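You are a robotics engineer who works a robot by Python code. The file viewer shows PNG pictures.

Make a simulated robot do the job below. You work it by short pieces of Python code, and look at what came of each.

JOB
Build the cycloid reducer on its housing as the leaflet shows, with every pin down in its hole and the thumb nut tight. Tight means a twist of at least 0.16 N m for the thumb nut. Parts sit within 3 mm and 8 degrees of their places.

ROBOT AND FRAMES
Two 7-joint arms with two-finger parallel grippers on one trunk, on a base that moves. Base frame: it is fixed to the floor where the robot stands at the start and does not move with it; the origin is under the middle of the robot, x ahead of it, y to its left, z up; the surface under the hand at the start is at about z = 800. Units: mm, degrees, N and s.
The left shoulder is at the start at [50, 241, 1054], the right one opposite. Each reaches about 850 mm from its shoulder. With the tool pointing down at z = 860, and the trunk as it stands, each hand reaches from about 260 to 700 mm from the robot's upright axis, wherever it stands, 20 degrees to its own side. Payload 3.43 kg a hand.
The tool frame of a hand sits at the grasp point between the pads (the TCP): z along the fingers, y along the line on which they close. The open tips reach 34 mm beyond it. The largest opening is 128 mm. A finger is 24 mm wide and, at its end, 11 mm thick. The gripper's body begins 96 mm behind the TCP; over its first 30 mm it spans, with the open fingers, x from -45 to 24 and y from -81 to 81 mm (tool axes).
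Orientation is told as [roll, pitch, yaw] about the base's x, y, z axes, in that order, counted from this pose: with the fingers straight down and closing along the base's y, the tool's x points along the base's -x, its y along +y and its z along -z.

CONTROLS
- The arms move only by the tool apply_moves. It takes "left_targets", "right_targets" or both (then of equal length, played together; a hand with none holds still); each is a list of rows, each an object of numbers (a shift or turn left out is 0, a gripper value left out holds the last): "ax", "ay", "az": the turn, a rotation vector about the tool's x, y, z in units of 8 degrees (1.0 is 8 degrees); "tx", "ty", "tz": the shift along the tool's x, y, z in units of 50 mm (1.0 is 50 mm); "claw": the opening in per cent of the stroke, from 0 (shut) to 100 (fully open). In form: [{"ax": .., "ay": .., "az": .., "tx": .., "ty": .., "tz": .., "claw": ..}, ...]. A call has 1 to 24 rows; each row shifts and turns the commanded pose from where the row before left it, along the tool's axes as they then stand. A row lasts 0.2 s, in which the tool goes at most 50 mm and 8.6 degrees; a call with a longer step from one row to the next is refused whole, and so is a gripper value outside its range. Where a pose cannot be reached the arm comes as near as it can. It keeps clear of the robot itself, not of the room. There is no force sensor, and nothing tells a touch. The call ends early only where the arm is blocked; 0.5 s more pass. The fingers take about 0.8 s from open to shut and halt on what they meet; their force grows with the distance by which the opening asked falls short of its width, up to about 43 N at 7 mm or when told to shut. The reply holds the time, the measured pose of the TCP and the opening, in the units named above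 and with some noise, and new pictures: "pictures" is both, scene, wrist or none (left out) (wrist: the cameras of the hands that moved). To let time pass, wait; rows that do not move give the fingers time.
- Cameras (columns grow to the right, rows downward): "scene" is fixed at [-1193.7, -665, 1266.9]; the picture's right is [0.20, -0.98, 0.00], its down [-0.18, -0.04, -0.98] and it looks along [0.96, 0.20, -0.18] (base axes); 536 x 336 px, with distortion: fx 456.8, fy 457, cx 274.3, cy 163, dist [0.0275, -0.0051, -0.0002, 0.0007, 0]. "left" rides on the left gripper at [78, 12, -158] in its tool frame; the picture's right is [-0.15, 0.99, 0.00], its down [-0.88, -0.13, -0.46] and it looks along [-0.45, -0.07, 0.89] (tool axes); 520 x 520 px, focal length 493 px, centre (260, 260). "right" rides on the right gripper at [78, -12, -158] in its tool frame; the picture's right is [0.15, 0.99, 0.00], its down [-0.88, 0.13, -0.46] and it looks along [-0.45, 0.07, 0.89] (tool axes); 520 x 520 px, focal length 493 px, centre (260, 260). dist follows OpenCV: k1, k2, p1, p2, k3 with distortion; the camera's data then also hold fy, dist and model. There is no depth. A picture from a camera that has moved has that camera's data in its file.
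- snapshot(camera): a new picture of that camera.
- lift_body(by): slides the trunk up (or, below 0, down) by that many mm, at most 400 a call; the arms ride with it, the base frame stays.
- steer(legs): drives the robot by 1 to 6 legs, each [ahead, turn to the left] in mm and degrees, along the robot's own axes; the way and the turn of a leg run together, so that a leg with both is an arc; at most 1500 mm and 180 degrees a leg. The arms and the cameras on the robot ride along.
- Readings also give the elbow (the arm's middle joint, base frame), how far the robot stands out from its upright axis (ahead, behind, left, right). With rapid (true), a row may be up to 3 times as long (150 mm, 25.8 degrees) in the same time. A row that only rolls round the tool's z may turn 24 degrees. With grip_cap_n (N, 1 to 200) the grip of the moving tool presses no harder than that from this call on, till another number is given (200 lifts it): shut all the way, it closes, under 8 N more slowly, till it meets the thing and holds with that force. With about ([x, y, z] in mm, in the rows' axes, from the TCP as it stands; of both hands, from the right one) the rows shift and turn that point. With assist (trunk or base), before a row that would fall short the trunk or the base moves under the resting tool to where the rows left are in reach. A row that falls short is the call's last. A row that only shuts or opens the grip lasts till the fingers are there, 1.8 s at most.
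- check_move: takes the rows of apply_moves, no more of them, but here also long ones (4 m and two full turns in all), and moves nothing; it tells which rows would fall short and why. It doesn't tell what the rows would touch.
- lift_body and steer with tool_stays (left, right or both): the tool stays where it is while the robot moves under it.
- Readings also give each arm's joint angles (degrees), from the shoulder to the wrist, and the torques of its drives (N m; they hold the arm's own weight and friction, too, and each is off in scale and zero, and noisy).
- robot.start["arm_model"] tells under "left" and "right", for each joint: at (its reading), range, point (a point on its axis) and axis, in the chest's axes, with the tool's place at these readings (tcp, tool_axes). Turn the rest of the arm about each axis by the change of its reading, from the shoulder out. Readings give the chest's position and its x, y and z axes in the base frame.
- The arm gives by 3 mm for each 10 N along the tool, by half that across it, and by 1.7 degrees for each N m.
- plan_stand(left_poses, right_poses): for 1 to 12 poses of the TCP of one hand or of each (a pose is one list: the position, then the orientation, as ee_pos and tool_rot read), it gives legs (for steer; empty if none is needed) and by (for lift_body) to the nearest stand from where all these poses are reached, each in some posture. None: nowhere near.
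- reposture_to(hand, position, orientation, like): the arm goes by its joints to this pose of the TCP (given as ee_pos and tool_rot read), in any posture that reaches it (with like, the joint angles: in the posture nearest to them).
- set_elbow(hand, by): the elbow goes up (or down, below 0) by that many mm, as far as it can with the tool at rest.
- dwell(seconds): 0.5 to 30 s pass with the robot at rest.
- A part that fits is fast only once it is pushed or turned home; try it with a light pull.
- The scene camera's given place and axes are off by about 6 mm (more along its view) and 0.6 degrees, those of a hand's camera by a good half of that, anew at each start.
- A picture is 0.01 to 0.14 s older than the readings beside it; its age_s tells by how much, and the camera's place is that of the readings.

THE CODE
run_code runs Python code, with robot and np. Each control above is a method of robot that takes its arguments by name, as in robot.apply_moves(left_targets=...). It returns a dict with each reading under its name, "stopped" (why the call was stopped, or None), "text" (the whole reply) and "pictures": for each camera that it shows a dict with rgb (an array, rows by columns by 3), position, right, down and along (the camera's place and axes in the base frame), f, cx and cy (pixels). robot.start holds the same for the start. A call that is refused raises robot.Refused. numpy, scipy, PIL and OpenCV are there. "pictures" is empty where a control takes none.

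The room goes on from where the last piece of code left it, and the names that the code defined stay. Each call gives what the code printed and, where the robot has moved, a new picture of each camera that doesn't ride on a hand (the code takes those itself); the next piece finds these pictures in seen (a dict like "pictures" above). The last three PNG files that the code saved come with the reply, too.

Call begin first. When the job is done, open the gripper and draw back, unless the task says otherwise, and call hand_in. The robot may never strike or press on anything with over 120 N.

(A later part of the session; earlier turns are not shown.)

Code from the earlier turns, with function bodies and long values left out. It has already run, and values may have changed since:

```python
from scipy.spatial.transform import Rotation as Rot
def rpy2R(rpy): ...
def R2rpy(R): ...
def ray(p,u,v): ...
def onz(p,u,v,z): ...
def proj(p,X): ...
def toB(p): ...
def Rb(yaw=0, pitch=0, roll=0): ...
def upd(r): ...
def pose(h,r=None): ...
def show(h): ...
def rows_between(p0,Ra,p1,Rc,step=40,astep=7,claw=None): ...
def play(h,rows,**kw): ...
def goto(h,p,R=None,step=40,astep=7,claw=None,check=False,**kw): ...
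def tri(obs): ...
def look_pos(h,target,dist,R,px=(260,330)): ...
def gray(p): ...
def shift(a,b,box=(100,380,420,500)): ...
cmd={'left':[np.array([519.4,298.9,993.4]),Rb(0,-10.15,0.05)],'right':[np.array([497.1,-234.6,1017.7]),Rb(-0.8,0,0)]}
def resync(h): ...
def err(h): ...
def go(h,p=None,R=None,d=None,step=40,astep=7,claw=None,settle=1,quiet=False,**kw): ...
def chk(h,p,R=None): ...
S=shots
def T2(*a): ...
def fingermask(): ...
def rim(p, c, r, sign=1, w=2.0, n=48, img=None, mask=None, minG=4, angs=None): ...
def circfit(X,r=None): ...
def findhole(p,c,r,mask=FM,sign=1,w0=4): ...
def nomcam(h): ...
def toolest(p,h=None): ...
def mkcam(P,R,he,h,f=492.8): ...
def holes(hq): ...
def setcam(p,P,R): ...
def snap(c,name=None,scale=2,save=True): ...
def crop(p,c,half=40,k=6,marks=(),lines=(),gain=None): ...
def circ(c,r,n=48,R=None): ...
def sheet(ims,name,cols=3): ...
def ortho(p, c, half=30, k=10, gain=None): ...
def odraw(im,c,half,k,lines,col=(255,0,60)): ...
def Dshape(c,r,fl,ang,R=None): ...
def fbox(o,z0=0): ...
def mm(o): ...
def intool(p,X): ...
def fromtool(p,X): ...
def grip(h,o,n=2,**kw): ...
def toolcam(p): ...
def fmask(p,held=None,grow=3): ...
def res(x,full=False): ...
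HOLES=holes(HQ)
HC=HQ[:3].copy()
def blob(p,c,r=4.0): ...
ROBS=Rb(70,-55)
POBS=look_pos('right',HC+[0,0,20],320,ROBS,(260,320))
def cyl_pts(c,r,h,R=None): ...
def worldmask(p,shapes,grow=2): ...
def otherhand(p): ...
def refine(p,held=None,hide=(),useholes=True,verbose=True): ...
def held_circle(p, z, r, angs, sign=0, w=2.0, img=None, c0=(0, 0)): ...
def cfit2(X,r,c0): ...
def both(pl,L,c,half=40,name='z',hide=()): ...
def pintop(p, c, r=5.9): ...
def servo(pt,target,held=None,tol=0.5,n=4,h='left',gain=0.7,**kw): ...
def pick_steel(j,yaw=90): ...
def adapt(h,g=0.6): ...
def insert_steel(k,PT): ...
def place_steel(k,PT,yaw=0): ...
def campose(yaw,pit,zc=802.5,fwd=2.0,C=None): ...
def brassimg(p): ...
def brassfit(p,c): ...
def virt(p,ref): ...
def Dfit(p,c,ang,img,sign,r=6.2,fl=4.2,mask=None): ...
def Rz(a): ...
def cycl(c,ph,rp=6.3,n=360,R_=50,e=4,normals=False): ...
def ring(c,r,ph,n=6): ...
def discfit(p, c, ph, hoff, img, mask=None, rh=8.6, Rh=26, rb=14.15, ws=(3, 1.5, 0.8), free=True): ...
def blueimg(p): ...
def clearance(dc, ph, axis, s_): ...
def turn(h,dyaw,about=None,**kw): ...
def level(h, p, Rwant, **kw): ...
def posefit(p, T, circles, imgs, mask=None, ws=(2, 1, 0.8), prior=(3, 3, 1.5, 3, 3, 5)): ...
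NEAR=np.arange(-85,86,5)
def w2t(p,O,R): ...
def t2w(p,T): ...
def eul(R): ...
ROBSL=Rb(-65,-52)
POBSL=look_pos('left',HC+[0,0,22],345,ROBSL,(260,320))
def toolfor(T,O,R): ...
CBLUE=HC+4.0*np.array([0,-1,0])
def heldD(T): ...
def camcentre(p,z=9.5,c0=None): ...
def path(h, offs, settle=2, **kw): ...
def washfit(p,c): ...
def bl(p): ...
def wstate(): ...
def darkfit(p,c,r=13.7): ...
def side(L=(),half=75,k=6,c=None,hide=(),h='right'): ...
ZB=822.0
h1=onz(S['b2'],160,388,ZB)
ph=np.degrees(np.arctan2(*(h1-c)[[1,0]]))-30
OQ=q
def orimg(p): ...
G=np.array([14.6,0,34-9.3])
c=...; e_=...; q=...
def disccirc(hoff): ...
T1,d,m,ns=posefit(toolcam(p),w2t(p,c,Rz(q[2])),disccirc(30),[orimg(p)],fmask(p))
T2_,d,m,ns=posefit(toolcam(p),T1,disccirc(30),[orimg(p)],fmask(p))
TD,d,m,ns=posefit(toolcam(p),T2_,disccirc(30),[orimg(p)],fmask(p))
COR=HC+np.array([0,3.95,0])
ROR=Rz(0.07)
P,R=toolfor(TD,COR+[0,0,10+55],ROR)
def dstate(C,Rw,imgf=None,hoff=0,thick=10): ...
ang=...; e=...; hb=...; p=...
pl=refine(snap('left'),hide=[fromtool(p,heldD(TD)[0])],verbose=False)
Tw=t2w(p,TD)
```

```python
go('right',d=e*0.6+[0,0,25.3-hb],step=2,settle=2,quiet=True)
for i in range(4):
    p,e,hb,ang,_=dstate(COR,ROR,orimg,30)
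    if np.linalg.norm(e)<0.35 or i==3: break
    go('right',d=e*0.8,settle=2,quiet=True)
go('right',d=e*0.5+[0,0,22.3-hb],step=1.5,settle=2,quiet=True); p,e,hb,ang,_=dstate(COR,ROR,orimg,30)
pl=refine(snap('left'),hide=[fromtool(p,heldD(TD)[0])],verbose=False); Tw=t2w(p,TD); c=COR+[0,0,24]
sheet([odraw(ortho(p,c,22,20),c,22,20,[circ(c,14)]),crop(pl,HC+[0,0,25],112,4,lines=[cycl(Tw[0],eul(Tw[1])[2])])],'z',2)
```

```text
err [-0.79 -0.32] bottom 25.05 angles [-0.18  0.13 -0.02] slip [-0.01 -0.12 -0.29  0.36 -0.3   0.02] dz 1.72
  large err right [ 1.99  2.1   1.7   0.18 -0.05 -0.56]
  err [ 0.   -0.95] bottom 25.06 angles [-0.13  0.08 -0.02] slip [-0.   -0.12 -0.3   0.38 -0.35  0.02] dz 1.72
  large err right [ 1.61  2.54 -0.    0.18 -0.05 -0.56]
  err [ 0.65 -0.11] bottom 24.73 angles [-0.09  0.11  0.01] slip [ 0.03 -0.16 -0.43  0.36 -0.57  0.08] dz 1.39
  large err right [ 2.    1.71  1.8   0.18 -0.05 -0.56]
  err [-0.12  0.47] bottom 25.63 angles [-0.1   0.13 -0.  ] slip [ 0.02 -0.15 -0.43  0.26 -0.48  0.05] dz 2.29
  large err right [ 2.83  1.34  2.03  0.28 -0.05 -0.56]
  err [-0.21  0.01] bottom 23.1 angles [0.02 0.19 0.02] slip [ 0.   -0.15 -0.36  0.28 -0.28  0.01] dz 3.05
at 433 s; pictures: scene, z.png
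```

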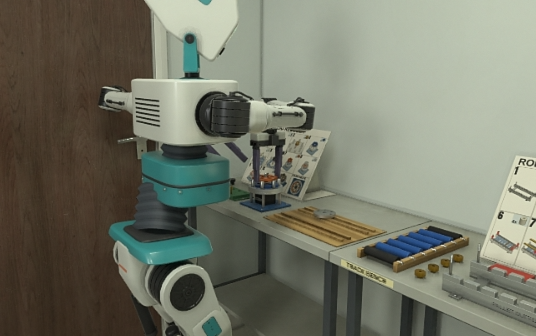

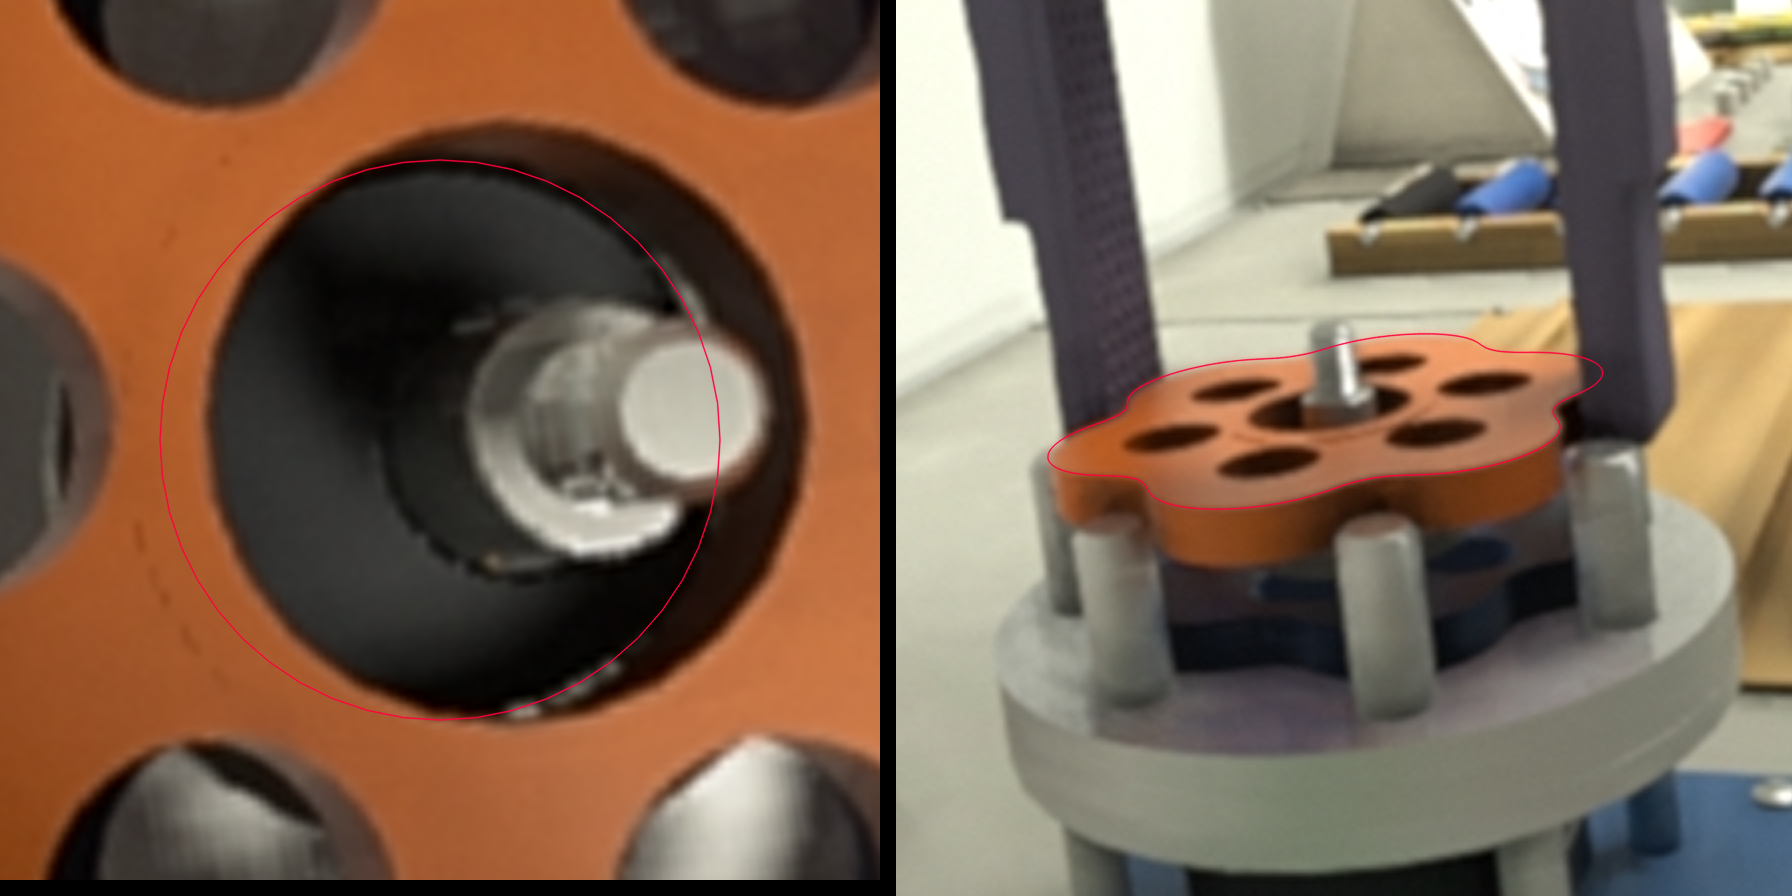

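```python
adapt('right',0.7)
offs=[[0,0,-1],[0,0.6,-1.3],[0,-0.6,-1.5],[0,0,-1.6],[0.6,0,-1.8],[-0.7,0,-2],[-0.1,0,-2.2]]
path('right',offs); p,e,hb,ang,_=dstate(COR,ROR,orimg,30)
if hb<21.9:
    go('right',d=e*0.5+[0,0,13.2-hb],step=2,settle=2,quiet=True); p,e,hb,ang,_=dstate(COR,ROR,orimg,30)
pl=refine(snap('left'),hide=[fromtool(p,heldD(TD)[0])],verbose=False); Tw=t2w(p,TD); c=COR+[0,0,24]
sheet([odraw(ortho(p,c,22,20),c,22,20,[circ(c,14)]),crop(pl,HC+[0,0,25],112,4,lines=[cycl(Tw[0],eul(Tw[1])[2])])],'z',2)
```

```text
err [0.5  0.49] bottom 19.36 angles [-0.08  0.09 -0.04] slip [ 0.01 -0.14 -0.19 -0.02  0.19 -0.04] dz 0.13
  err [ 0.41 -0.53] bottom 13.63 angles [-0.12  0.14 -0.03] slip [ 0.03 -0.07 -0.02 -0.22  0.42 -0.08] dz 0.57
at 437 s; pictures: scene, z.png
```

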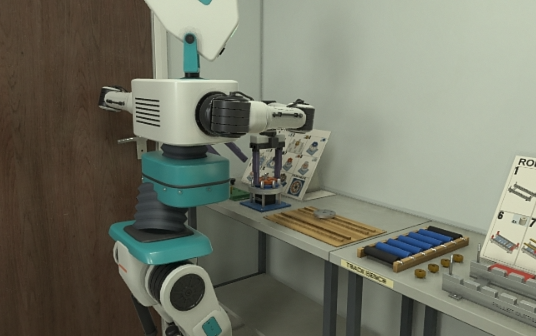

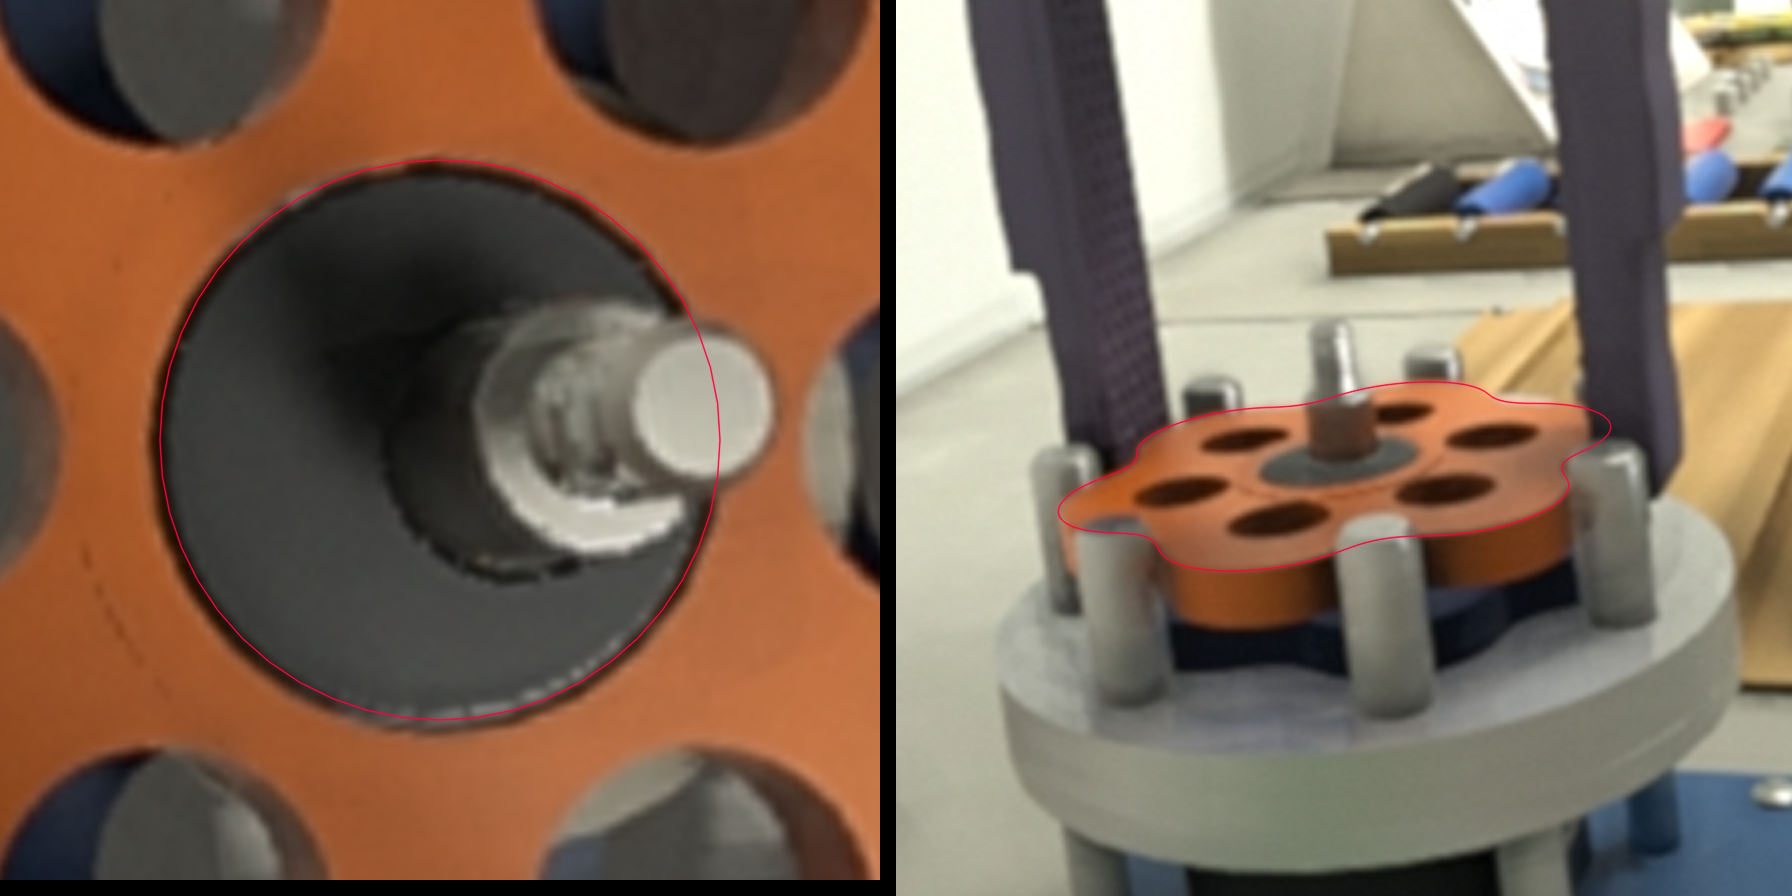

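```python
go('right',d=[0,0,0.5],quiet=True); grip('right',96); go('right',d=[0,0,40],step=8,settle=2,quiet=True)
EXTRA=[np.vstack([cycl(CBLUE,-90,n=72),cycl(CBLUE+[0,0,10],-90,n=72),cycl(COR+[0,0,24],0,n=72)])]
go('right',d=[0,0,30],claw=100)
R=Rb(-150,21); P=look_pos('right',HC+[0,0,20],265,R,(260,310)); print(P,chk('right',P,R)); go('right',P,R,settle=2)
p=refine(snap('right','top1',save=False)); print(p['position'])
To,d,m,ns=posefit(p,(COR+[0,0,24],ROR),disccirc(30)[:6],[orimg(p)],fmask(p),prior=(2,2,0.3,0.3,0.3,3)); print(To[0]-HC,eul(To[1]),m,ns)
c=HC+[0,0,14]
im=odraw(ortho(p,c,55,9,gain=0.7),c,55,9,[circ(x_,4) for x_ in ring(c,27.1,-90)])
go('right',[540,-100,1000],Rb(-120,5)); go('right',[585,-196,910],Rb(-90),settle=2); adapt('right'); p=snap('right','f1')
sheet([im],'z',1)
```

```text
right [523.47  44.06 995.03] err [ 0.45 -0.32 -0.43  0.18 -0.05 -0.56] open 128.0 q6,7 [97.6, -15.6] elb [ 424. -238. 1190.]
[507.98  48.61 984.75] every row is in reach
   right [507.98  48.61 984.75] err [-0.07 -0.14 -0.25  0.2  -0.35 -0.6 ] open 128.0 q6,7 [87.2, 64.9] elb [ 437. -290. 1172.]
   refine right [-1.17  0.33  0.33  0.    0.04 -0.02] [130, 19, 16, 17, 12] med 0.16
[ 510.97   65.85 1158.5 ]
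[ 0.23  4.37 23.45] [0.01 0.06 0.02] 0.36767341033342693 [35, 35, 35, 35, 35, 35]
   right [ 540. -100. 1000.] err [-0.72 -0.04  0.6   0.05  0.09 -0.39] open 128.0 q6,7 [95.7, 15.0] elb [ 433. -397. 1179.]
  large err right [-2.51 -1.14 -0.6  -0.2  -0.1  -0.2 ]
at 447 s; pictures: scene, f1.png, z.png
```

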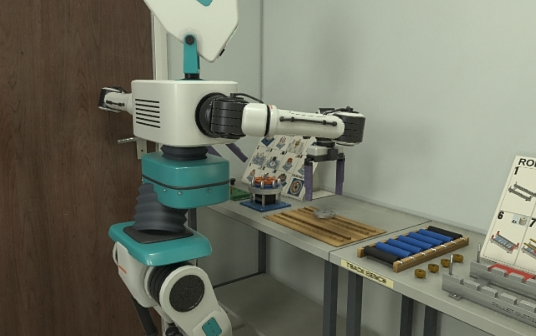

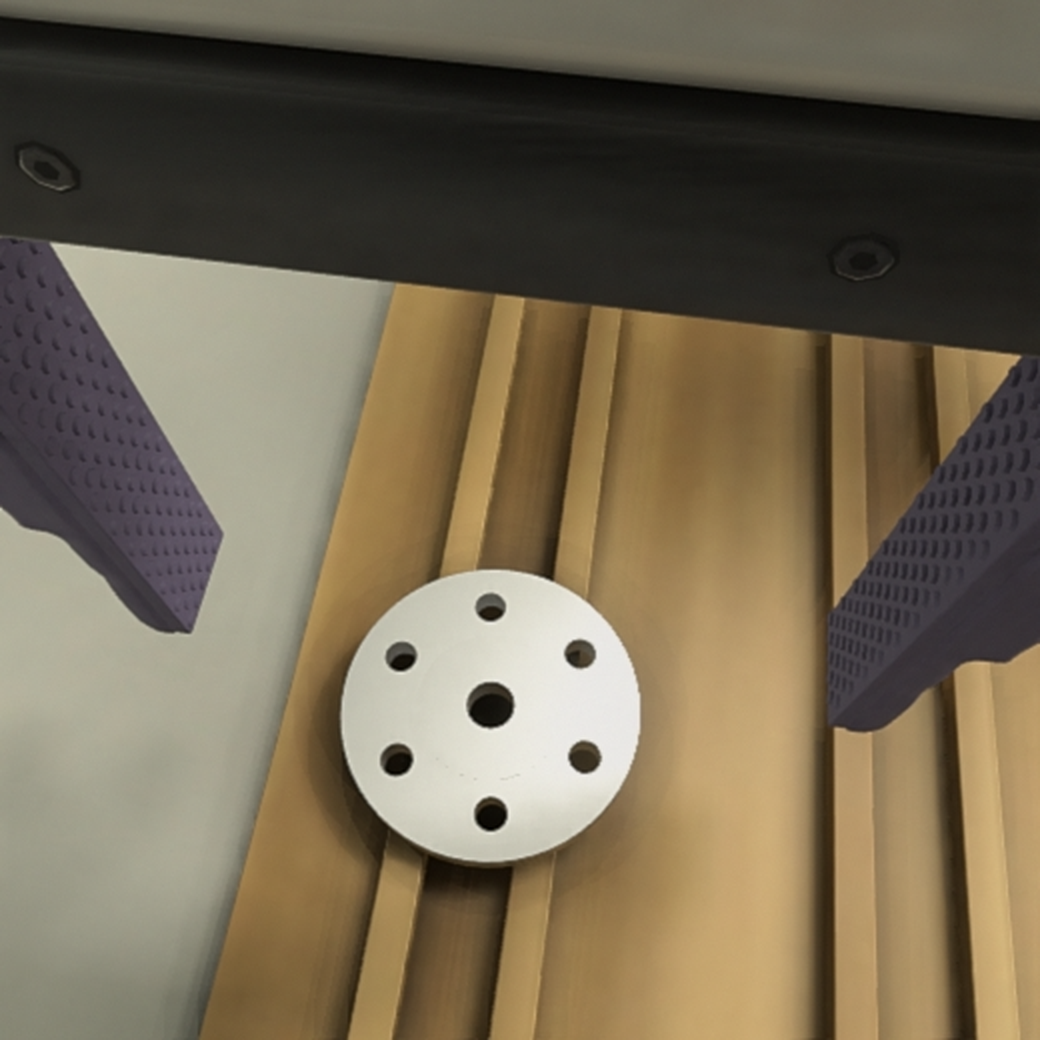

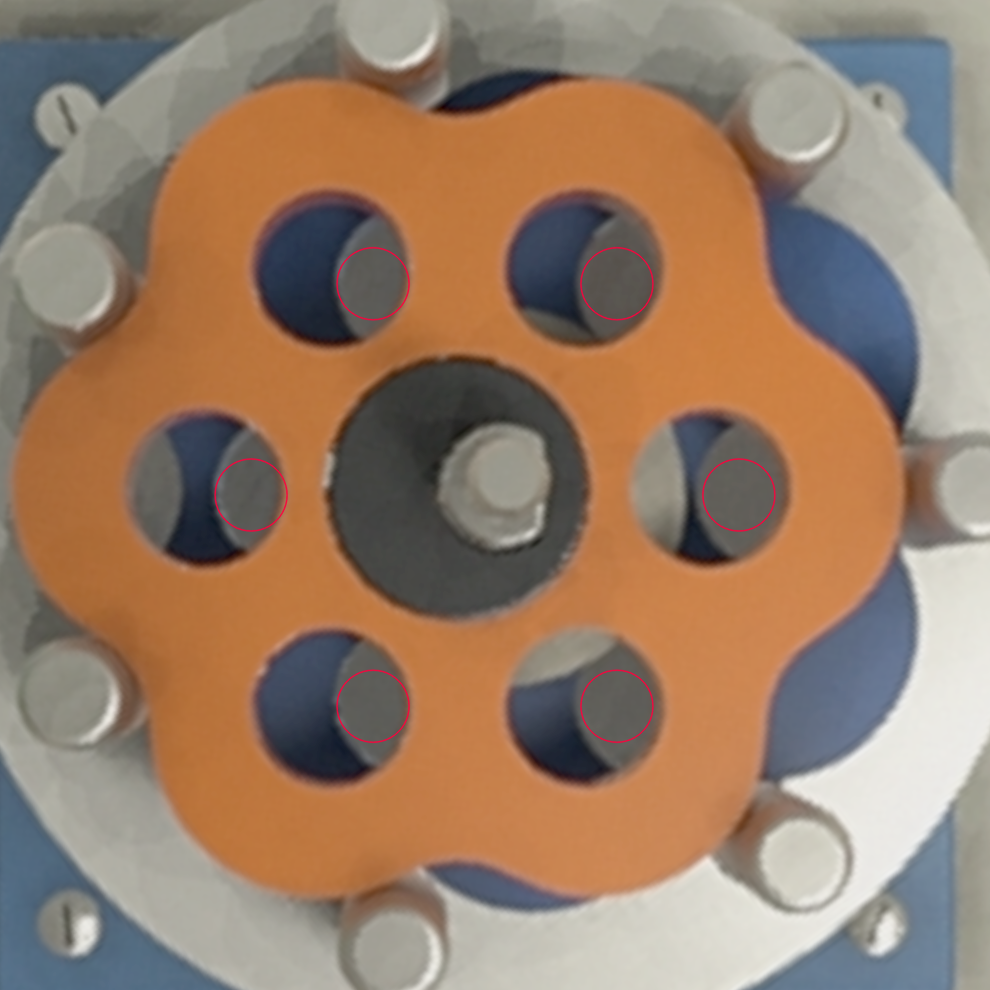

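```python
def flfit(p,c,ph):
    return discfit(p,c,ph,0,bl(p),mask=fmask(p),rh=4.2,Rh=27.1,rb=6.2,ws=(2.5,1.5,0.8))
o=[]
for n in('f1','b1','b4'):
    if n=='b4': continue
    pp=S[n]; c=np.array([586.8,-195.6,822]); h1=onz(S['f1'],245,303,822); c1=onz(S['f1'],245,352,822); ph=np.degrees(np.arctan2(*(h1-c1)[[1,0]]))
    q,e_,ns=flfit(pp,c1 if n=='f1' else c,ph); print(q,e_,ns); o.append((pp,*proj(pp,np.r_[q[:2],822])))
    X=rim(pp,np.r_[q[:2],822],38.5,-1,3,img=bl(pp),n=90); print(circfit(X))
    if n=='f1': FQ=q
print(tri(o))
c=np.r_[FQ[:2],822.]; q=FQ
sheet([crop(S['g_'] if 'g_' in S else S['b1'],c,70,6,lines=[circ(c,38.5),circ(c-[0,0,10],38.5)]),crop(S['r1'],c,70,6,lines=[circ(c,38.5),circ(c-[0,0,10],38.5)])],'z',2)
```

```text
[ 587.93 -194.92  -80.99   27.02    4.      5.9 ] 0.0470270675833655 [31, 31, 31, 31, 31, 31, 31]
(array([ 587.94, -194.87,  822.  ]), np.float64(38.116028942098474), np.float64(0.037986849181841364))
[ 587.72 -195.47  -81.04   27.05    4.13    5.9 ] 0.048745900154543165 [31, 31, 31, 31, 31, 31, 31]
(array([ 587.45, -195.45,  822.  ]), np.float64(38.19092833413724), np.float64(0.03453401034200354))
[ 588.08 -195.34  821.18]
at 447 s; pictures: z.png
```

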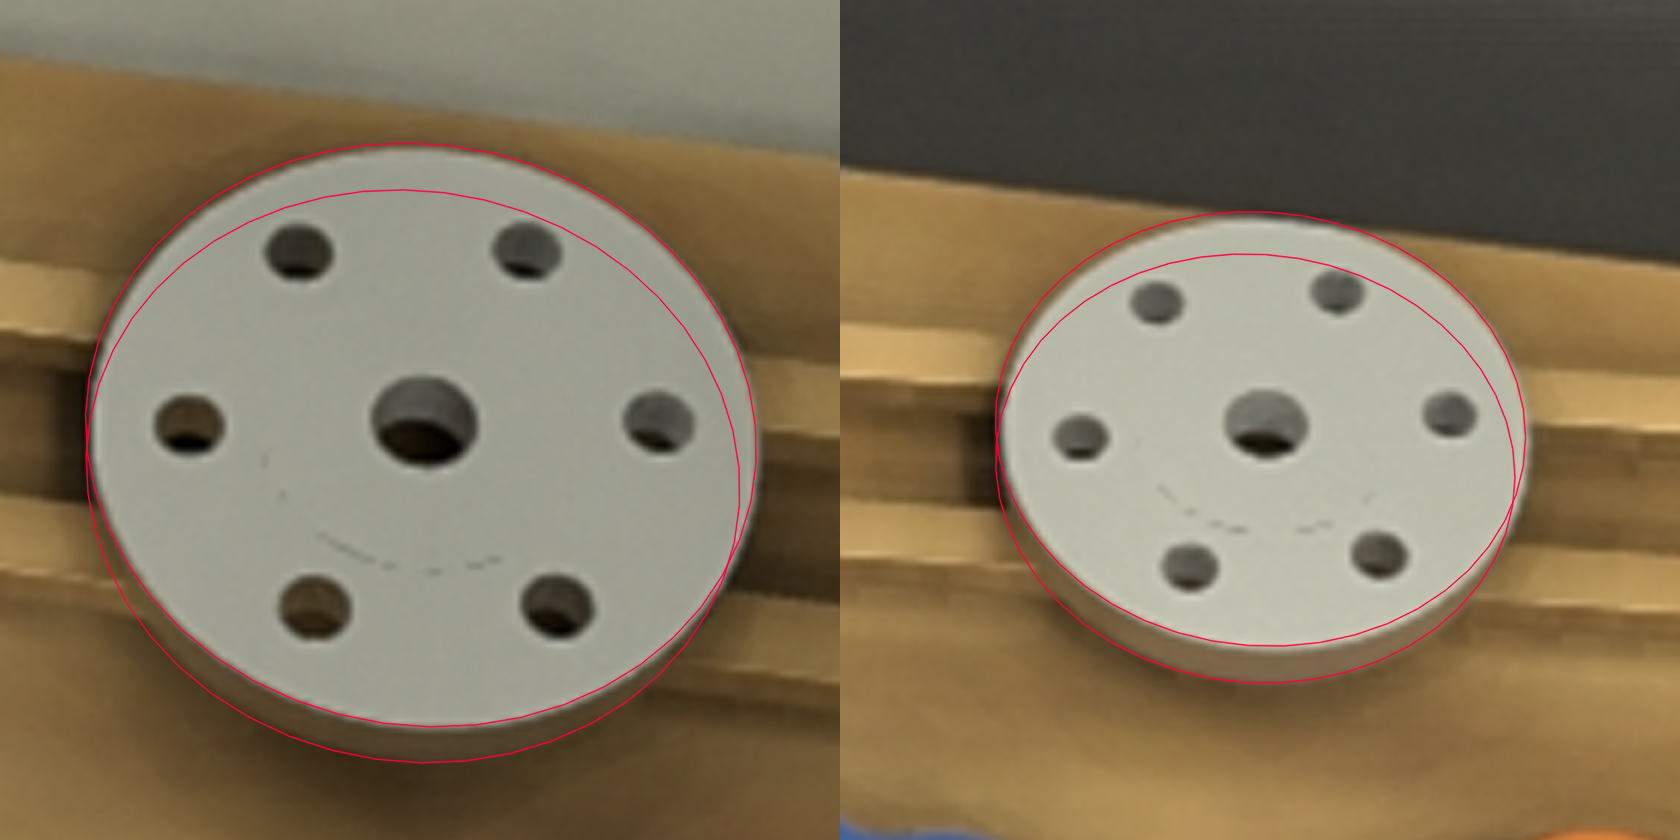

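```python
G=np.array([0,0,34-6.0]); R=Rb(q[2])
go('right',c-R@G+[0,0,25],R,claw=mm(92),settle=2)
for i in range(3):
    p=snap('right'); q,e_,ns=flfit(p,c,q[2]); assert np.linalg.norm(q[:2]-c[:2])<3; c=np.r_[q[:2],822.]; R=Rb(q[2])
    e=c-R@G-p['P']; print(q,e_,'pos err',e,'rot err',np.degrees(Rot.from_matrix(R@p['RR'].T).as_rotvec()))
    if i==2: break
    go('right',d=e+[0,0,5 if i==0 else 0],R=R@p['RR'].T@cmd['right'][1],step=8,settle=2,quiet=True)
FC=[(c_,4.12,1,NEAR,0) for c_ in ring([0,0,0],27.13,0)]+[(np.zeros(3),6.05,1,NEAR,0),(np.zeros(3),38.25,-1,180+np.arange(-100,101,3),0)]
T1,d,m,ns=posefit(toolcam(p),w2t(p,c,Rz(q[2])),FC,[bl(p)],fmask(p)); print('before',T1[0],d,m,ns)
print(grip('right',0,grip_cap_n=35)); p=snap('right')
T2_,d,m,ns=posefit(toolcam(p),T1,FC,[bl(p)],fmask(p)); print('gripped',T2_[0],d,m,ns)
go('right',d=[0,0,25],step=6,settle=2); p=snap('right','a')
TF,d,m,ns=posefit(toolcam(p),T2_,FC,[bl(p)],fmask(p)); print('lifted',TF[0],d,m,ns,eul(t2w(p,TF)[1]))
```

```text
large err right [-2.67  1.47  0.5   0.06 -0.4  -0.41]
[ 588.5  -194.95  -81.     27.1     4.06    5.94] 0.0055128210933528266 pos err [  2.17  -0.87 -26.49] rot err [-0.07  0.35  0.35]
[ 587.86 -194.93  -81.04   27.1     4.11    5.97] 0.003806048903030934 pos err [-1.77  0.35 -4.77] rot err [ 0.   -0.32 -0.06]
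[ 587.78 -194.35  -81.01   26.97    4.11    5.97] 0.004095512689763048 pos err [-0.17  0.57  1.33] rot err [ 0.28  0.09 -0.07]
before [ 0.28 -0.02 27.84] [ 0.45  0.09 -1.17  0.05  0.24  0.02] 0.1949991645055727 [35, 35, 35, 35, 35, 35, 35, 67]
75.3
gripped [ 0.1  -0.25 27.63] [ 0.18 -0.24  0.22 -0.04  0.02 -0.01] 0.19759564753180275 [35, 35, 35, 35, 35, 35, 35, 46]
   right [ 588.33 -195.44  873.74] err [-1.97  0.55  0.66 -0.12 -0.15 -0.3 ] open 75.3 q6,7 [87.5, -40.2] elb [ 416. -440. 1127.]
lifted [ 0.06 -0.23 27.91] [ 0.04  0.03 -0.29 -0.08 -0.27 -0.03] 0.1952648925576124 [35, 35, 35, 35, 35, 35, 35, 46] [ -0.06   0.12 -81.02]
at 453 s; pictures: scene, a.png
```

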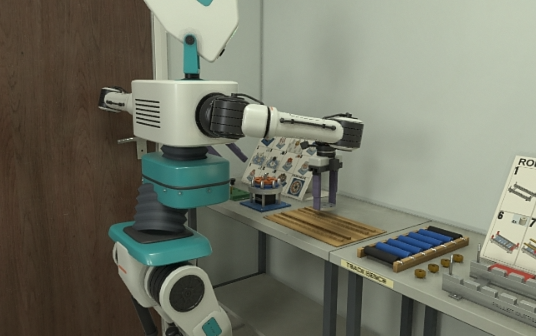

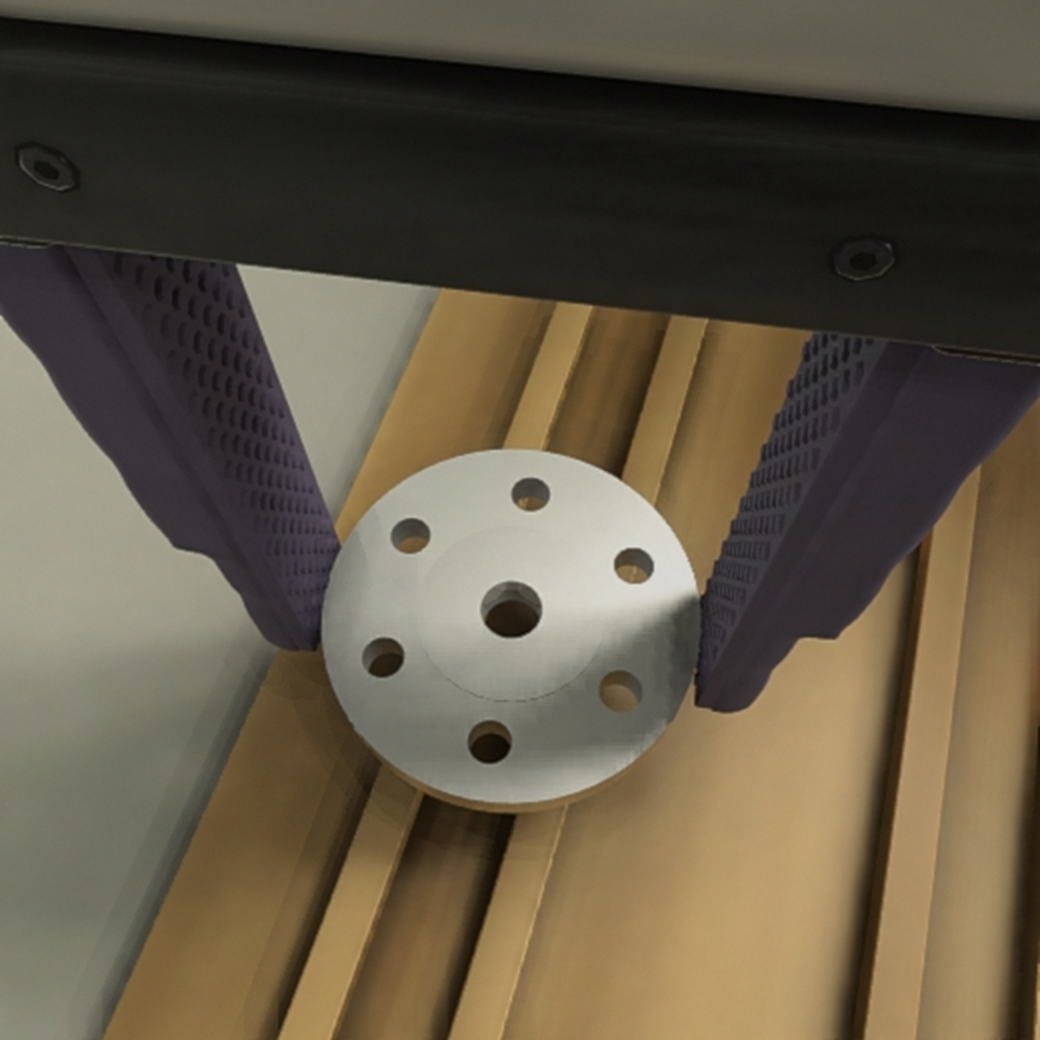

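```python
RFL=Rz(-90.1); HELD=[np.vstack([circ([0,0,0],38.5),circ([0,0,-10],38.5)])@TF[1].T+TF[0]]
def fstate():
    p=refine(snap('right'),held=HELD,verbose=False)
    Tn,d,m,ns=posefit(toolcam(p),TF,[(c_,r_,0,a_,0) for c_,r_,s_,a_,k_ in FC[:6]+FC[7:]],[gray(p)],fmask(p),prior=(2,2,0.5,2,2,3))
    Tw=t2w(p,TF); e=HC-Tw[0]; hb=Tw[0][2]-10-HC[2]; e[2]=0; ang=eul(Tw[1]@RFL.T)
    print('  err',e[:2],'bottom',round(hb,2),'angles',ang,'slip',d,'dz',round(p['P'][2]-cmd['right'][0][2],2))
    return p,e,hb,ang
P,R=toolfor(TF,HC+[0,0,10+53],RFL)
go('right',d=[0,0,115]); go('right',P+[0,0,20],R); adapt('right'); go('right',P,settle=2); adapt('right')
p,e,hb,ang=fstate()
go('right',d=e,R=Rot.from_euler('xyz',-ang,degrees=True).as_matrix()@cmd['right'][1],settle=2,quiet=True); p,e,hb,ang=fstate()
go('right',d=e*0.7+[0,0,37-hb],step=4,settle=2,quiet=True)
for i in range(5):
    p,e,hb,ang=fstate()
    if np.linalg.norm(e)<0.35 or i==4: break
    go('right',d=e*0.8,settle=2,quiet=True)
Tw=t2w(p,TF)
sheet([crop(p,HC+[0,0,42],110,4,lines=[circ(HC+[0,0,47],3.3)]),side([circ(Tw[0],38)],half=110,k=4,h='left',hide=[fromtool(p,HELD[0])])],'z',2)
```

```text
large err right [-1.67  2.66 -0.54 -0.12 -0.15 -0.3 ]
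  large err right [ 2.2  -0.16  1.22 -0.03 -0.19 -0.79]
   right [522.67  55.11 966.48] err [-0.07 -0.27  0.72 -0.02 -0.19 -0.69] open 75.3 q6,7 [94.6, -14.7] elb [ 424. -227. 1180.]
  err [-0.44  0.94] bottom 54.93 angles [ 0.   -0.26 -0.59] slip [ 0.02 -0.01 -0.01 -0.17  0.02 -0.01] dz 1.5
  err [ 0.16 -0.92] bottom 54.96 angles [0.2  0.04 0.11] slip [ 0.01  0.    0.05 -0.07  0.02  0.01] dz 1.53
  err [-0.21 -1.1 ] bottom 35.04 angles [0.11 0.03 0.13] slip [-0.07 -0.04  0.22  0.12 -0.    0.05] dz -0.43
  err [ 0.21 -0.22] bottom 35.58 angles [0.11 0.03 0.12] slip [-0.06 -0.02  0.22  0.08  0.09  0.04] dz 0.11
at 460 s; pictures: scene, z.png
```

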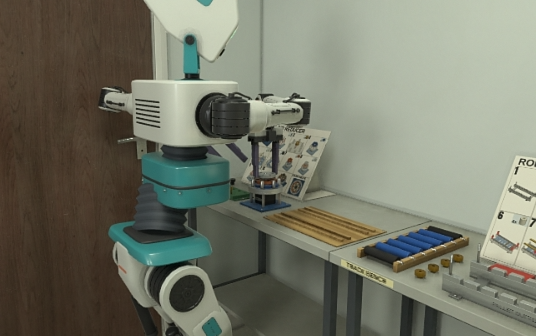

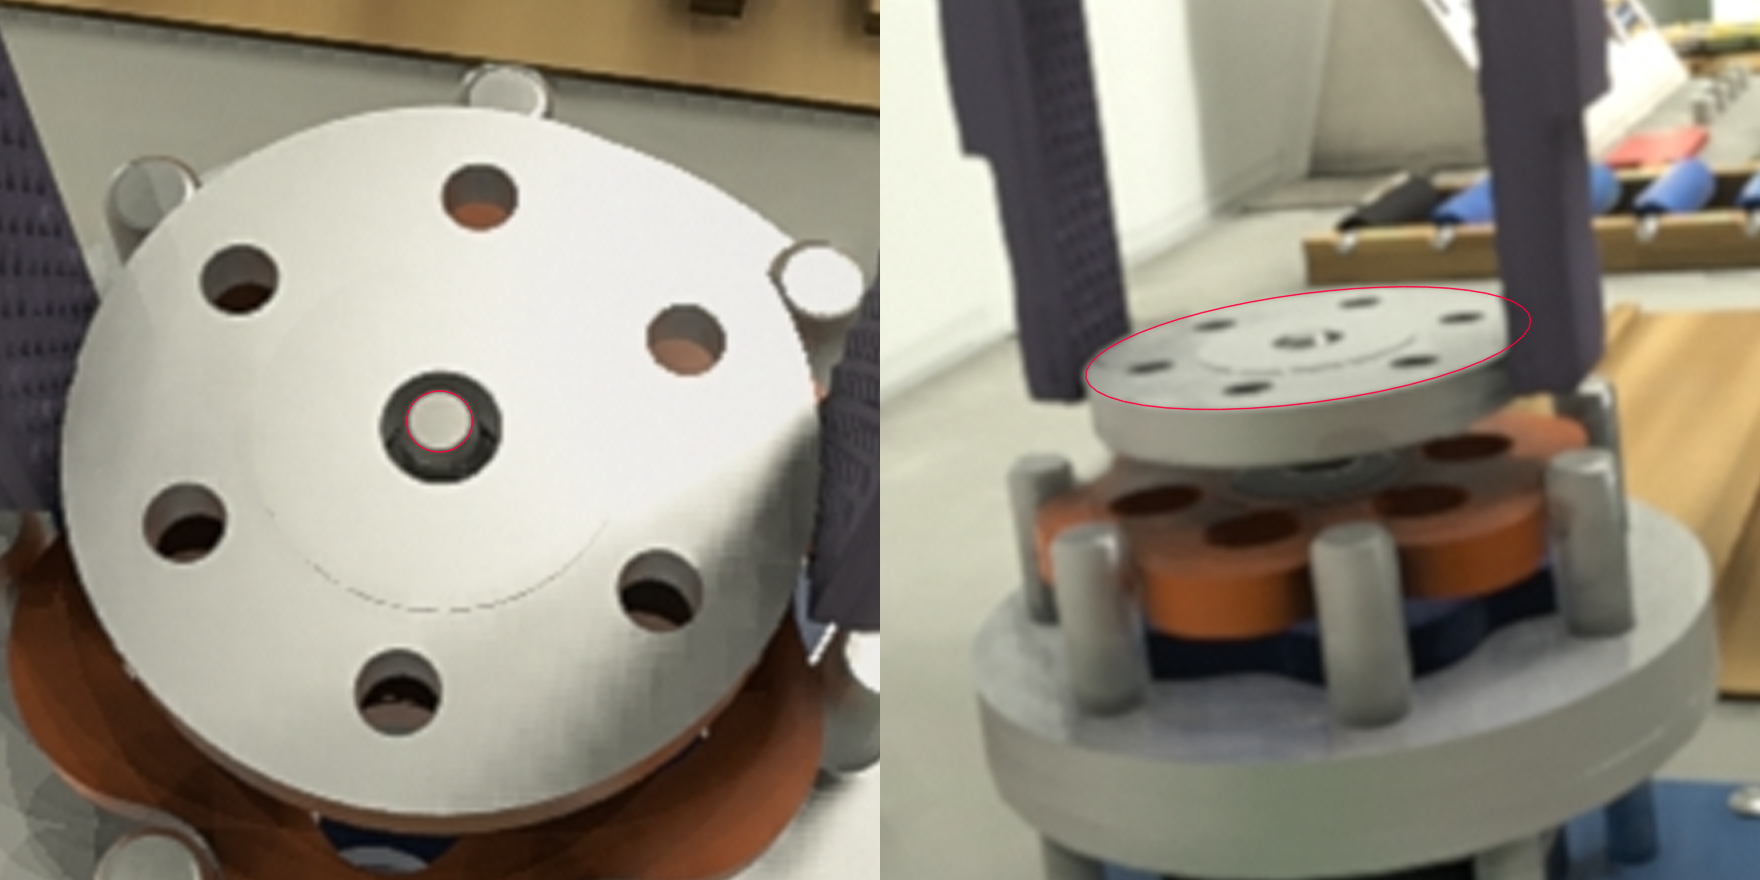

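```python
for tr in range(3):
    c0=e*0.6; dzz=32.6-hb if tr==0 else 0
    offs=[c0+[0,0,dzz*0.5],c0+[0,0,dzz]]+([c0+np.array(o)+[0,0,dzz] for o in ([0,0.9,0],[0,-0.9,0],[0,0,0],[0.9,0,0],[-0.9,0,0],[0,0,0])] if tr else [])
    path('right',offs); p,e,hb,ang=fstate()
    if hb<33.2: break
if hb<33.2:
    go('right',d=e*0.5+[0,0,29-hb],step=2,settle=2,quiet=True); p,e,hb,ang=fstate()
    if hb<30.5:
        go('right',d=e*0.5+[0,0,24.4-hb],step=2,settle=2,quiet=True); p,e,hb,ang=fstate()
Tw=t2w(p,TF)
sheet([crop(p,HC+[0,0,36],110,4,lines=[circ(HC+[0,0,47],3.3)]),side([circ(Tw[0],38)],half=110,k=4,h='left',hide=[fromtool(p,HELD[0])])],'z',2)
```

```text
err [ 0.2  -0.15] bottom 32.48 angles [0.17 0.01 0.09] slip [-0.06 -0.03  0.22  0.08 -0.23  0.03] dz -0.01
  err [ 0.18 -0.24] bottom 28.7 angles [ 0.03 -0.06  0.13] slip [-0.07 -0.02  0.23 -0.03 -0.06  0.04] dz -0.3
  err [ 0.22 -0.2 ] bottom 25.34 angles [ 0.08 -0.03  0.16] slip [-0.07 -0.03  0.19  0.01 -0.1   0.06] dz 0.63
at 463 s; pictures: scene, z.png
```

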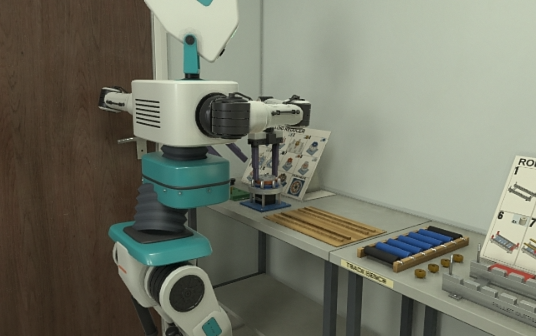

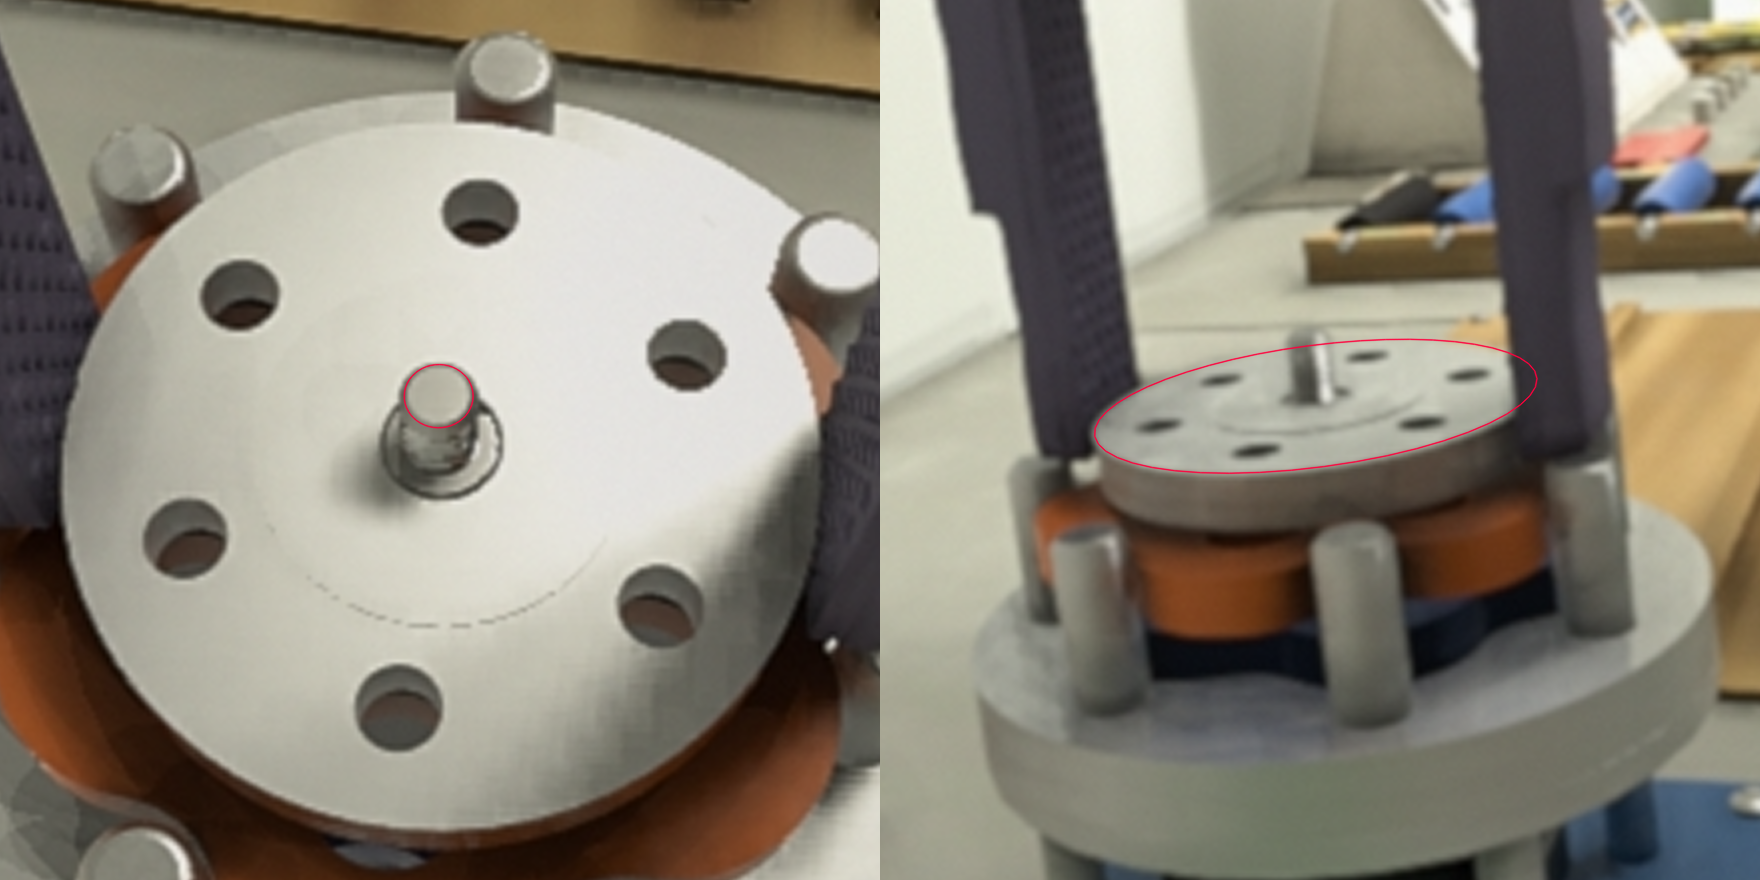

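```python
go('right',d=[0,0,-1.0],settle=2,quiet=True); p,e,hb,ang=fstate()
grip('right',88); go('right',d=[0,0,40],step=8,settle=2,quiet=True); go('right',d=[0,0,20],claw=100,quiet=True); adapt('right')
EXTRA=[np.vstack([cycl(CBLUE,-90,n=72),cycl(COR+[0,0,24],0,n=72),circ(HC+[0,0,34],38.5)])]
R=Rb(-150,21); P=look_pos('right',HC+[0,0,20],265,R,(260,310)); go('right',P,R,settle=2)
p=refine(snap('right','top2',save=False))
Tf,d,m,ns=posefit(p,(HC+[0,0,34],RFL),FC[:6],[gray(p)],fmask(p),prior=(2,2,0.5,0.3,0.3,3)); print(Tf[0]-HC,eul(Tf[1]),m,ns)
c=HC+[0,0,34]
sheet([odraw(ortho(p,c,50,9,gain=0.6),c,50,9,[circ(x_,4.3) for x_ in ring(Tf[0],27.13,eul(Tf[1])[2])]),side([circ(c,38)],half=110,k=4,h='left')],'z',2)
```

```text
err [ 0.23 -0.2 ] bottom 25.17 angles [0.11 0.08 0.19] slip [-0.06 -0.02  0.18 -0.05 -0.15  0.05] dz 1.47
  large err right [ 2.19  1.53 -1.45  0.05 -0.09 -0.5 ]
   refine right [-1.11 -0.2  -0.1  -0.01  0.06  0.  ] [136, 23, 13, 19, 10] med 0.16
[-0.25  0.2  33.97] [ -0.01  -0.01 -89.66] 0.011728586247462914 [35, 35, 35, 35, 35, 35]
at 469 s; pictures: scene, z.png
```

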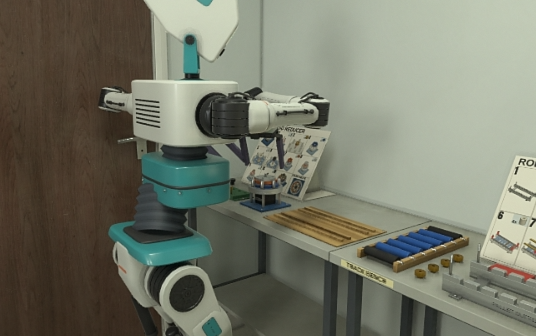

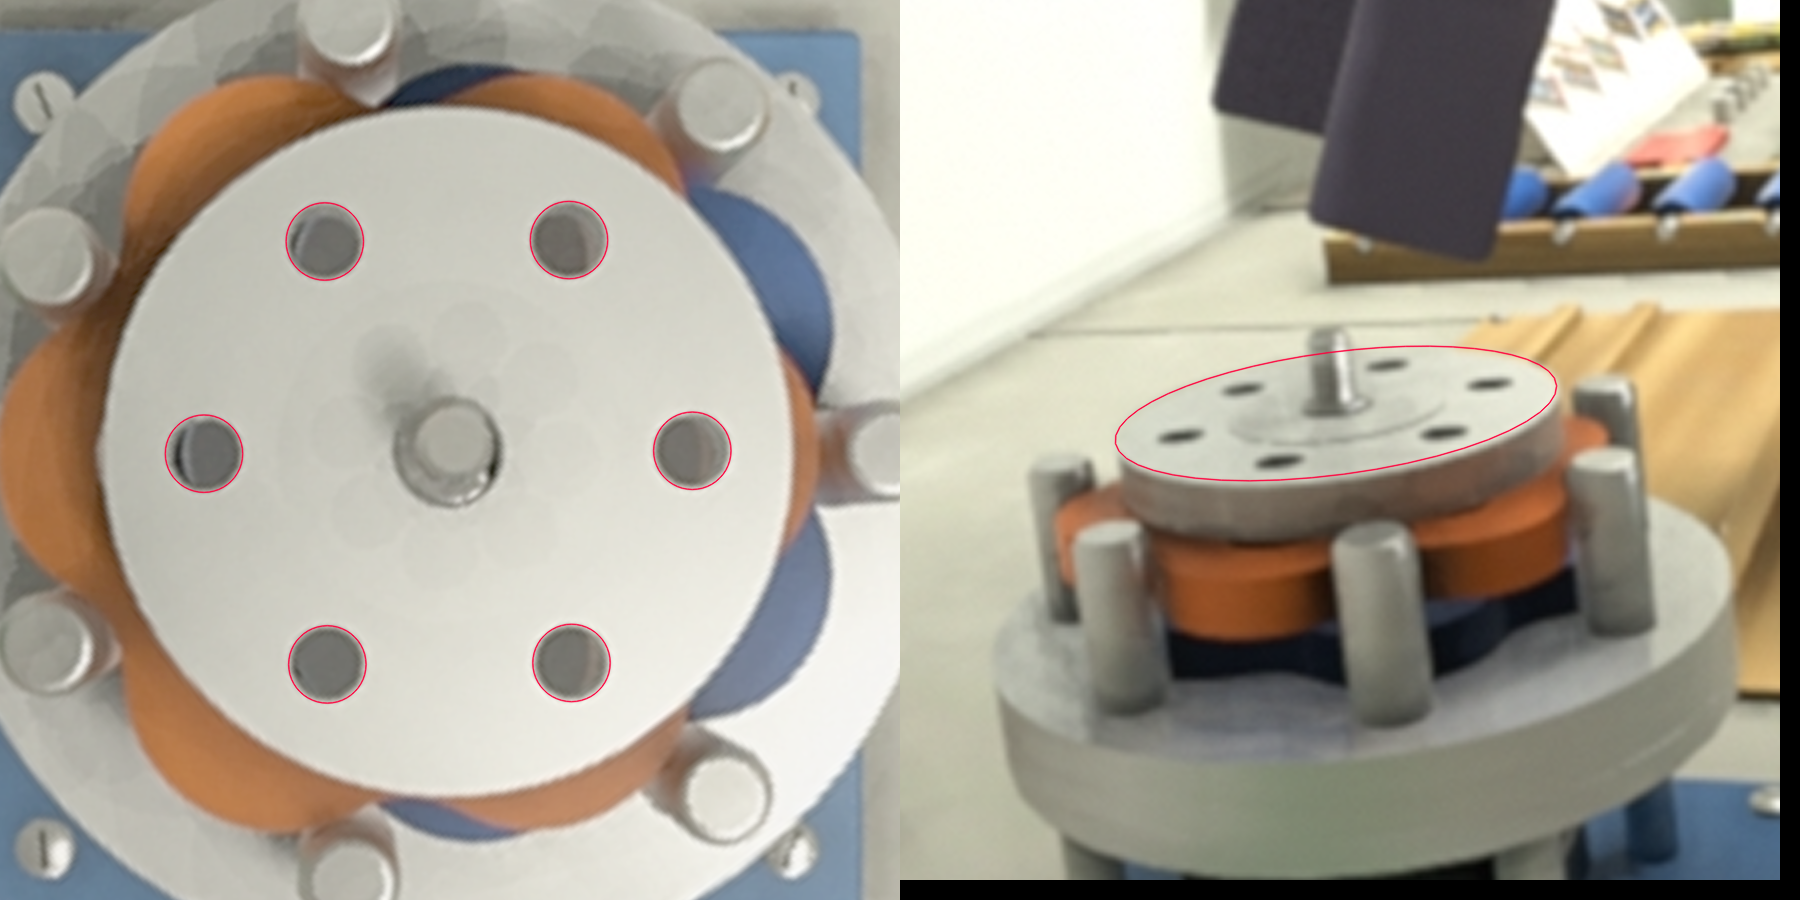

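```python
go('right',d=[0,0,20],quiet=True); go('right',[500,-150,1000],Rb(-60)); go('right',R=Rb(30),astep=8.3,quiet=True)
print(chk('right',POBS,ROBS)); go('right',POBS,ROBS,astep=8); adapt('right')
go('left',[470,250,980],Rb(-75,0),astep=8); adapt('left')
for y in(190,95,0): go('left',R=Rb(y),astep=8.3,claw=mm(28),quiet=True,settle=0)
go('left',[476.8,224,895],settle=2); adapt('left'); show('left')
p=snap('left','a')
def headtop(p,c):
    c=np.array(c,float); img=p['rgb'][...,0].astype(np.float32); d=p['position']-c; a=np.degrees(np.arctan2(d[1],d[0]))
    for w in(3.5,1.5,1):
        X=rim(p,c,7,-1,w,angs=a+180+np.arange(-90,91,5),img=img,minG=5,mask=fmask(p,grow=0)); c,r_,e=circfit(X) if w<2 else cfit2(X,7,c)
    return c,r_,e,len(X)
o=[]
for n in('a','k1','c0','s2','c4','c6'):
    f=headtop(S[n],[476.8,224,844.5]); print(n,f); o.append((S[n],*proj(S[n],f[0])))
B0=tri(o); print(B0)
sheet([crop(S['e8'],[476.8,224,830],40,10,lines=[circ(B0,7),circ(B0-[0,0,12],7),circ(np.r_[B0[:2],814],4)]),crop(p,B0,40,10,lines=[circ(B0,7)])],'z',2)
```

```text
large err right [-0.09  2.13 -1.9   0.37 -0.25 -0.1 ]
every row is in reach
  large err right [ 0.37  2.17 -3.12  0.05 -0.44 -0.07]
   left [470. 250. 980.] err [ 0.55  0.66 -1.3   0.12 -0.07 -0.1 ] open 127.9 q6,7 [97.9, 149.9] elb [ 244.  445. 1170.]
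   left [476.8 224.  895. ] err [-0.09  0.35  0.2  -0.3  -0.2  -0.2 ] open 28.0 q6,7 [89.2, -131.8] elb [ 260.  436. 1140.]
left pos [476.7 224.4 895.2] rpy [-0.3 -0.2 -0.2] open 28.0 q [69.2, 69.2, -74.8, 117.6, -98.5, 89.2, -131.8] elb [ 260.  436. 1140.] chestz 1179.6 t 490.7
a (array([477.38, 224.42, 844.5 ]), np.float64(6.8586183819541615), np.float64(0.08815340860904453), 37)
k1 (array([475.93, 224.72, 844.5 ]), np.float64(7.081486404988783), np.float64(0.11726809167342456), 37)
c0 (array([476.16, 223.86, 844.5 ]), np.float64(7.179933439610882), np.float64(0.09646464979986202), 37)
Traceback (most recent call last):
  File "code90", line 15, in <module>
    f=headtop(S[n],[476.8,224,844.5]); print(n,f); o.append((S[n],*proj(S[n],f[0])))
  File "code90", line 11, in headtop
    X=rim(p,c,7,-1,w,angs=a+180+np.arange(-90,91,5),img=img,minG=5,mask=fmask(p,grow=0)); c,r_,e=circfit(X) if w<2 else cfit2(X,7,c)
                                                                        ~~~~~^^^^^^^^^^
  File "code30", line 3, in fmask
    c=toolcam(p); m=np.zeros((520,520),np.uint8); o=p['open']
                                                    ~^^^^^^^^
KeyError: 'open'
at 491 s; pictures: scene, a.png
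```

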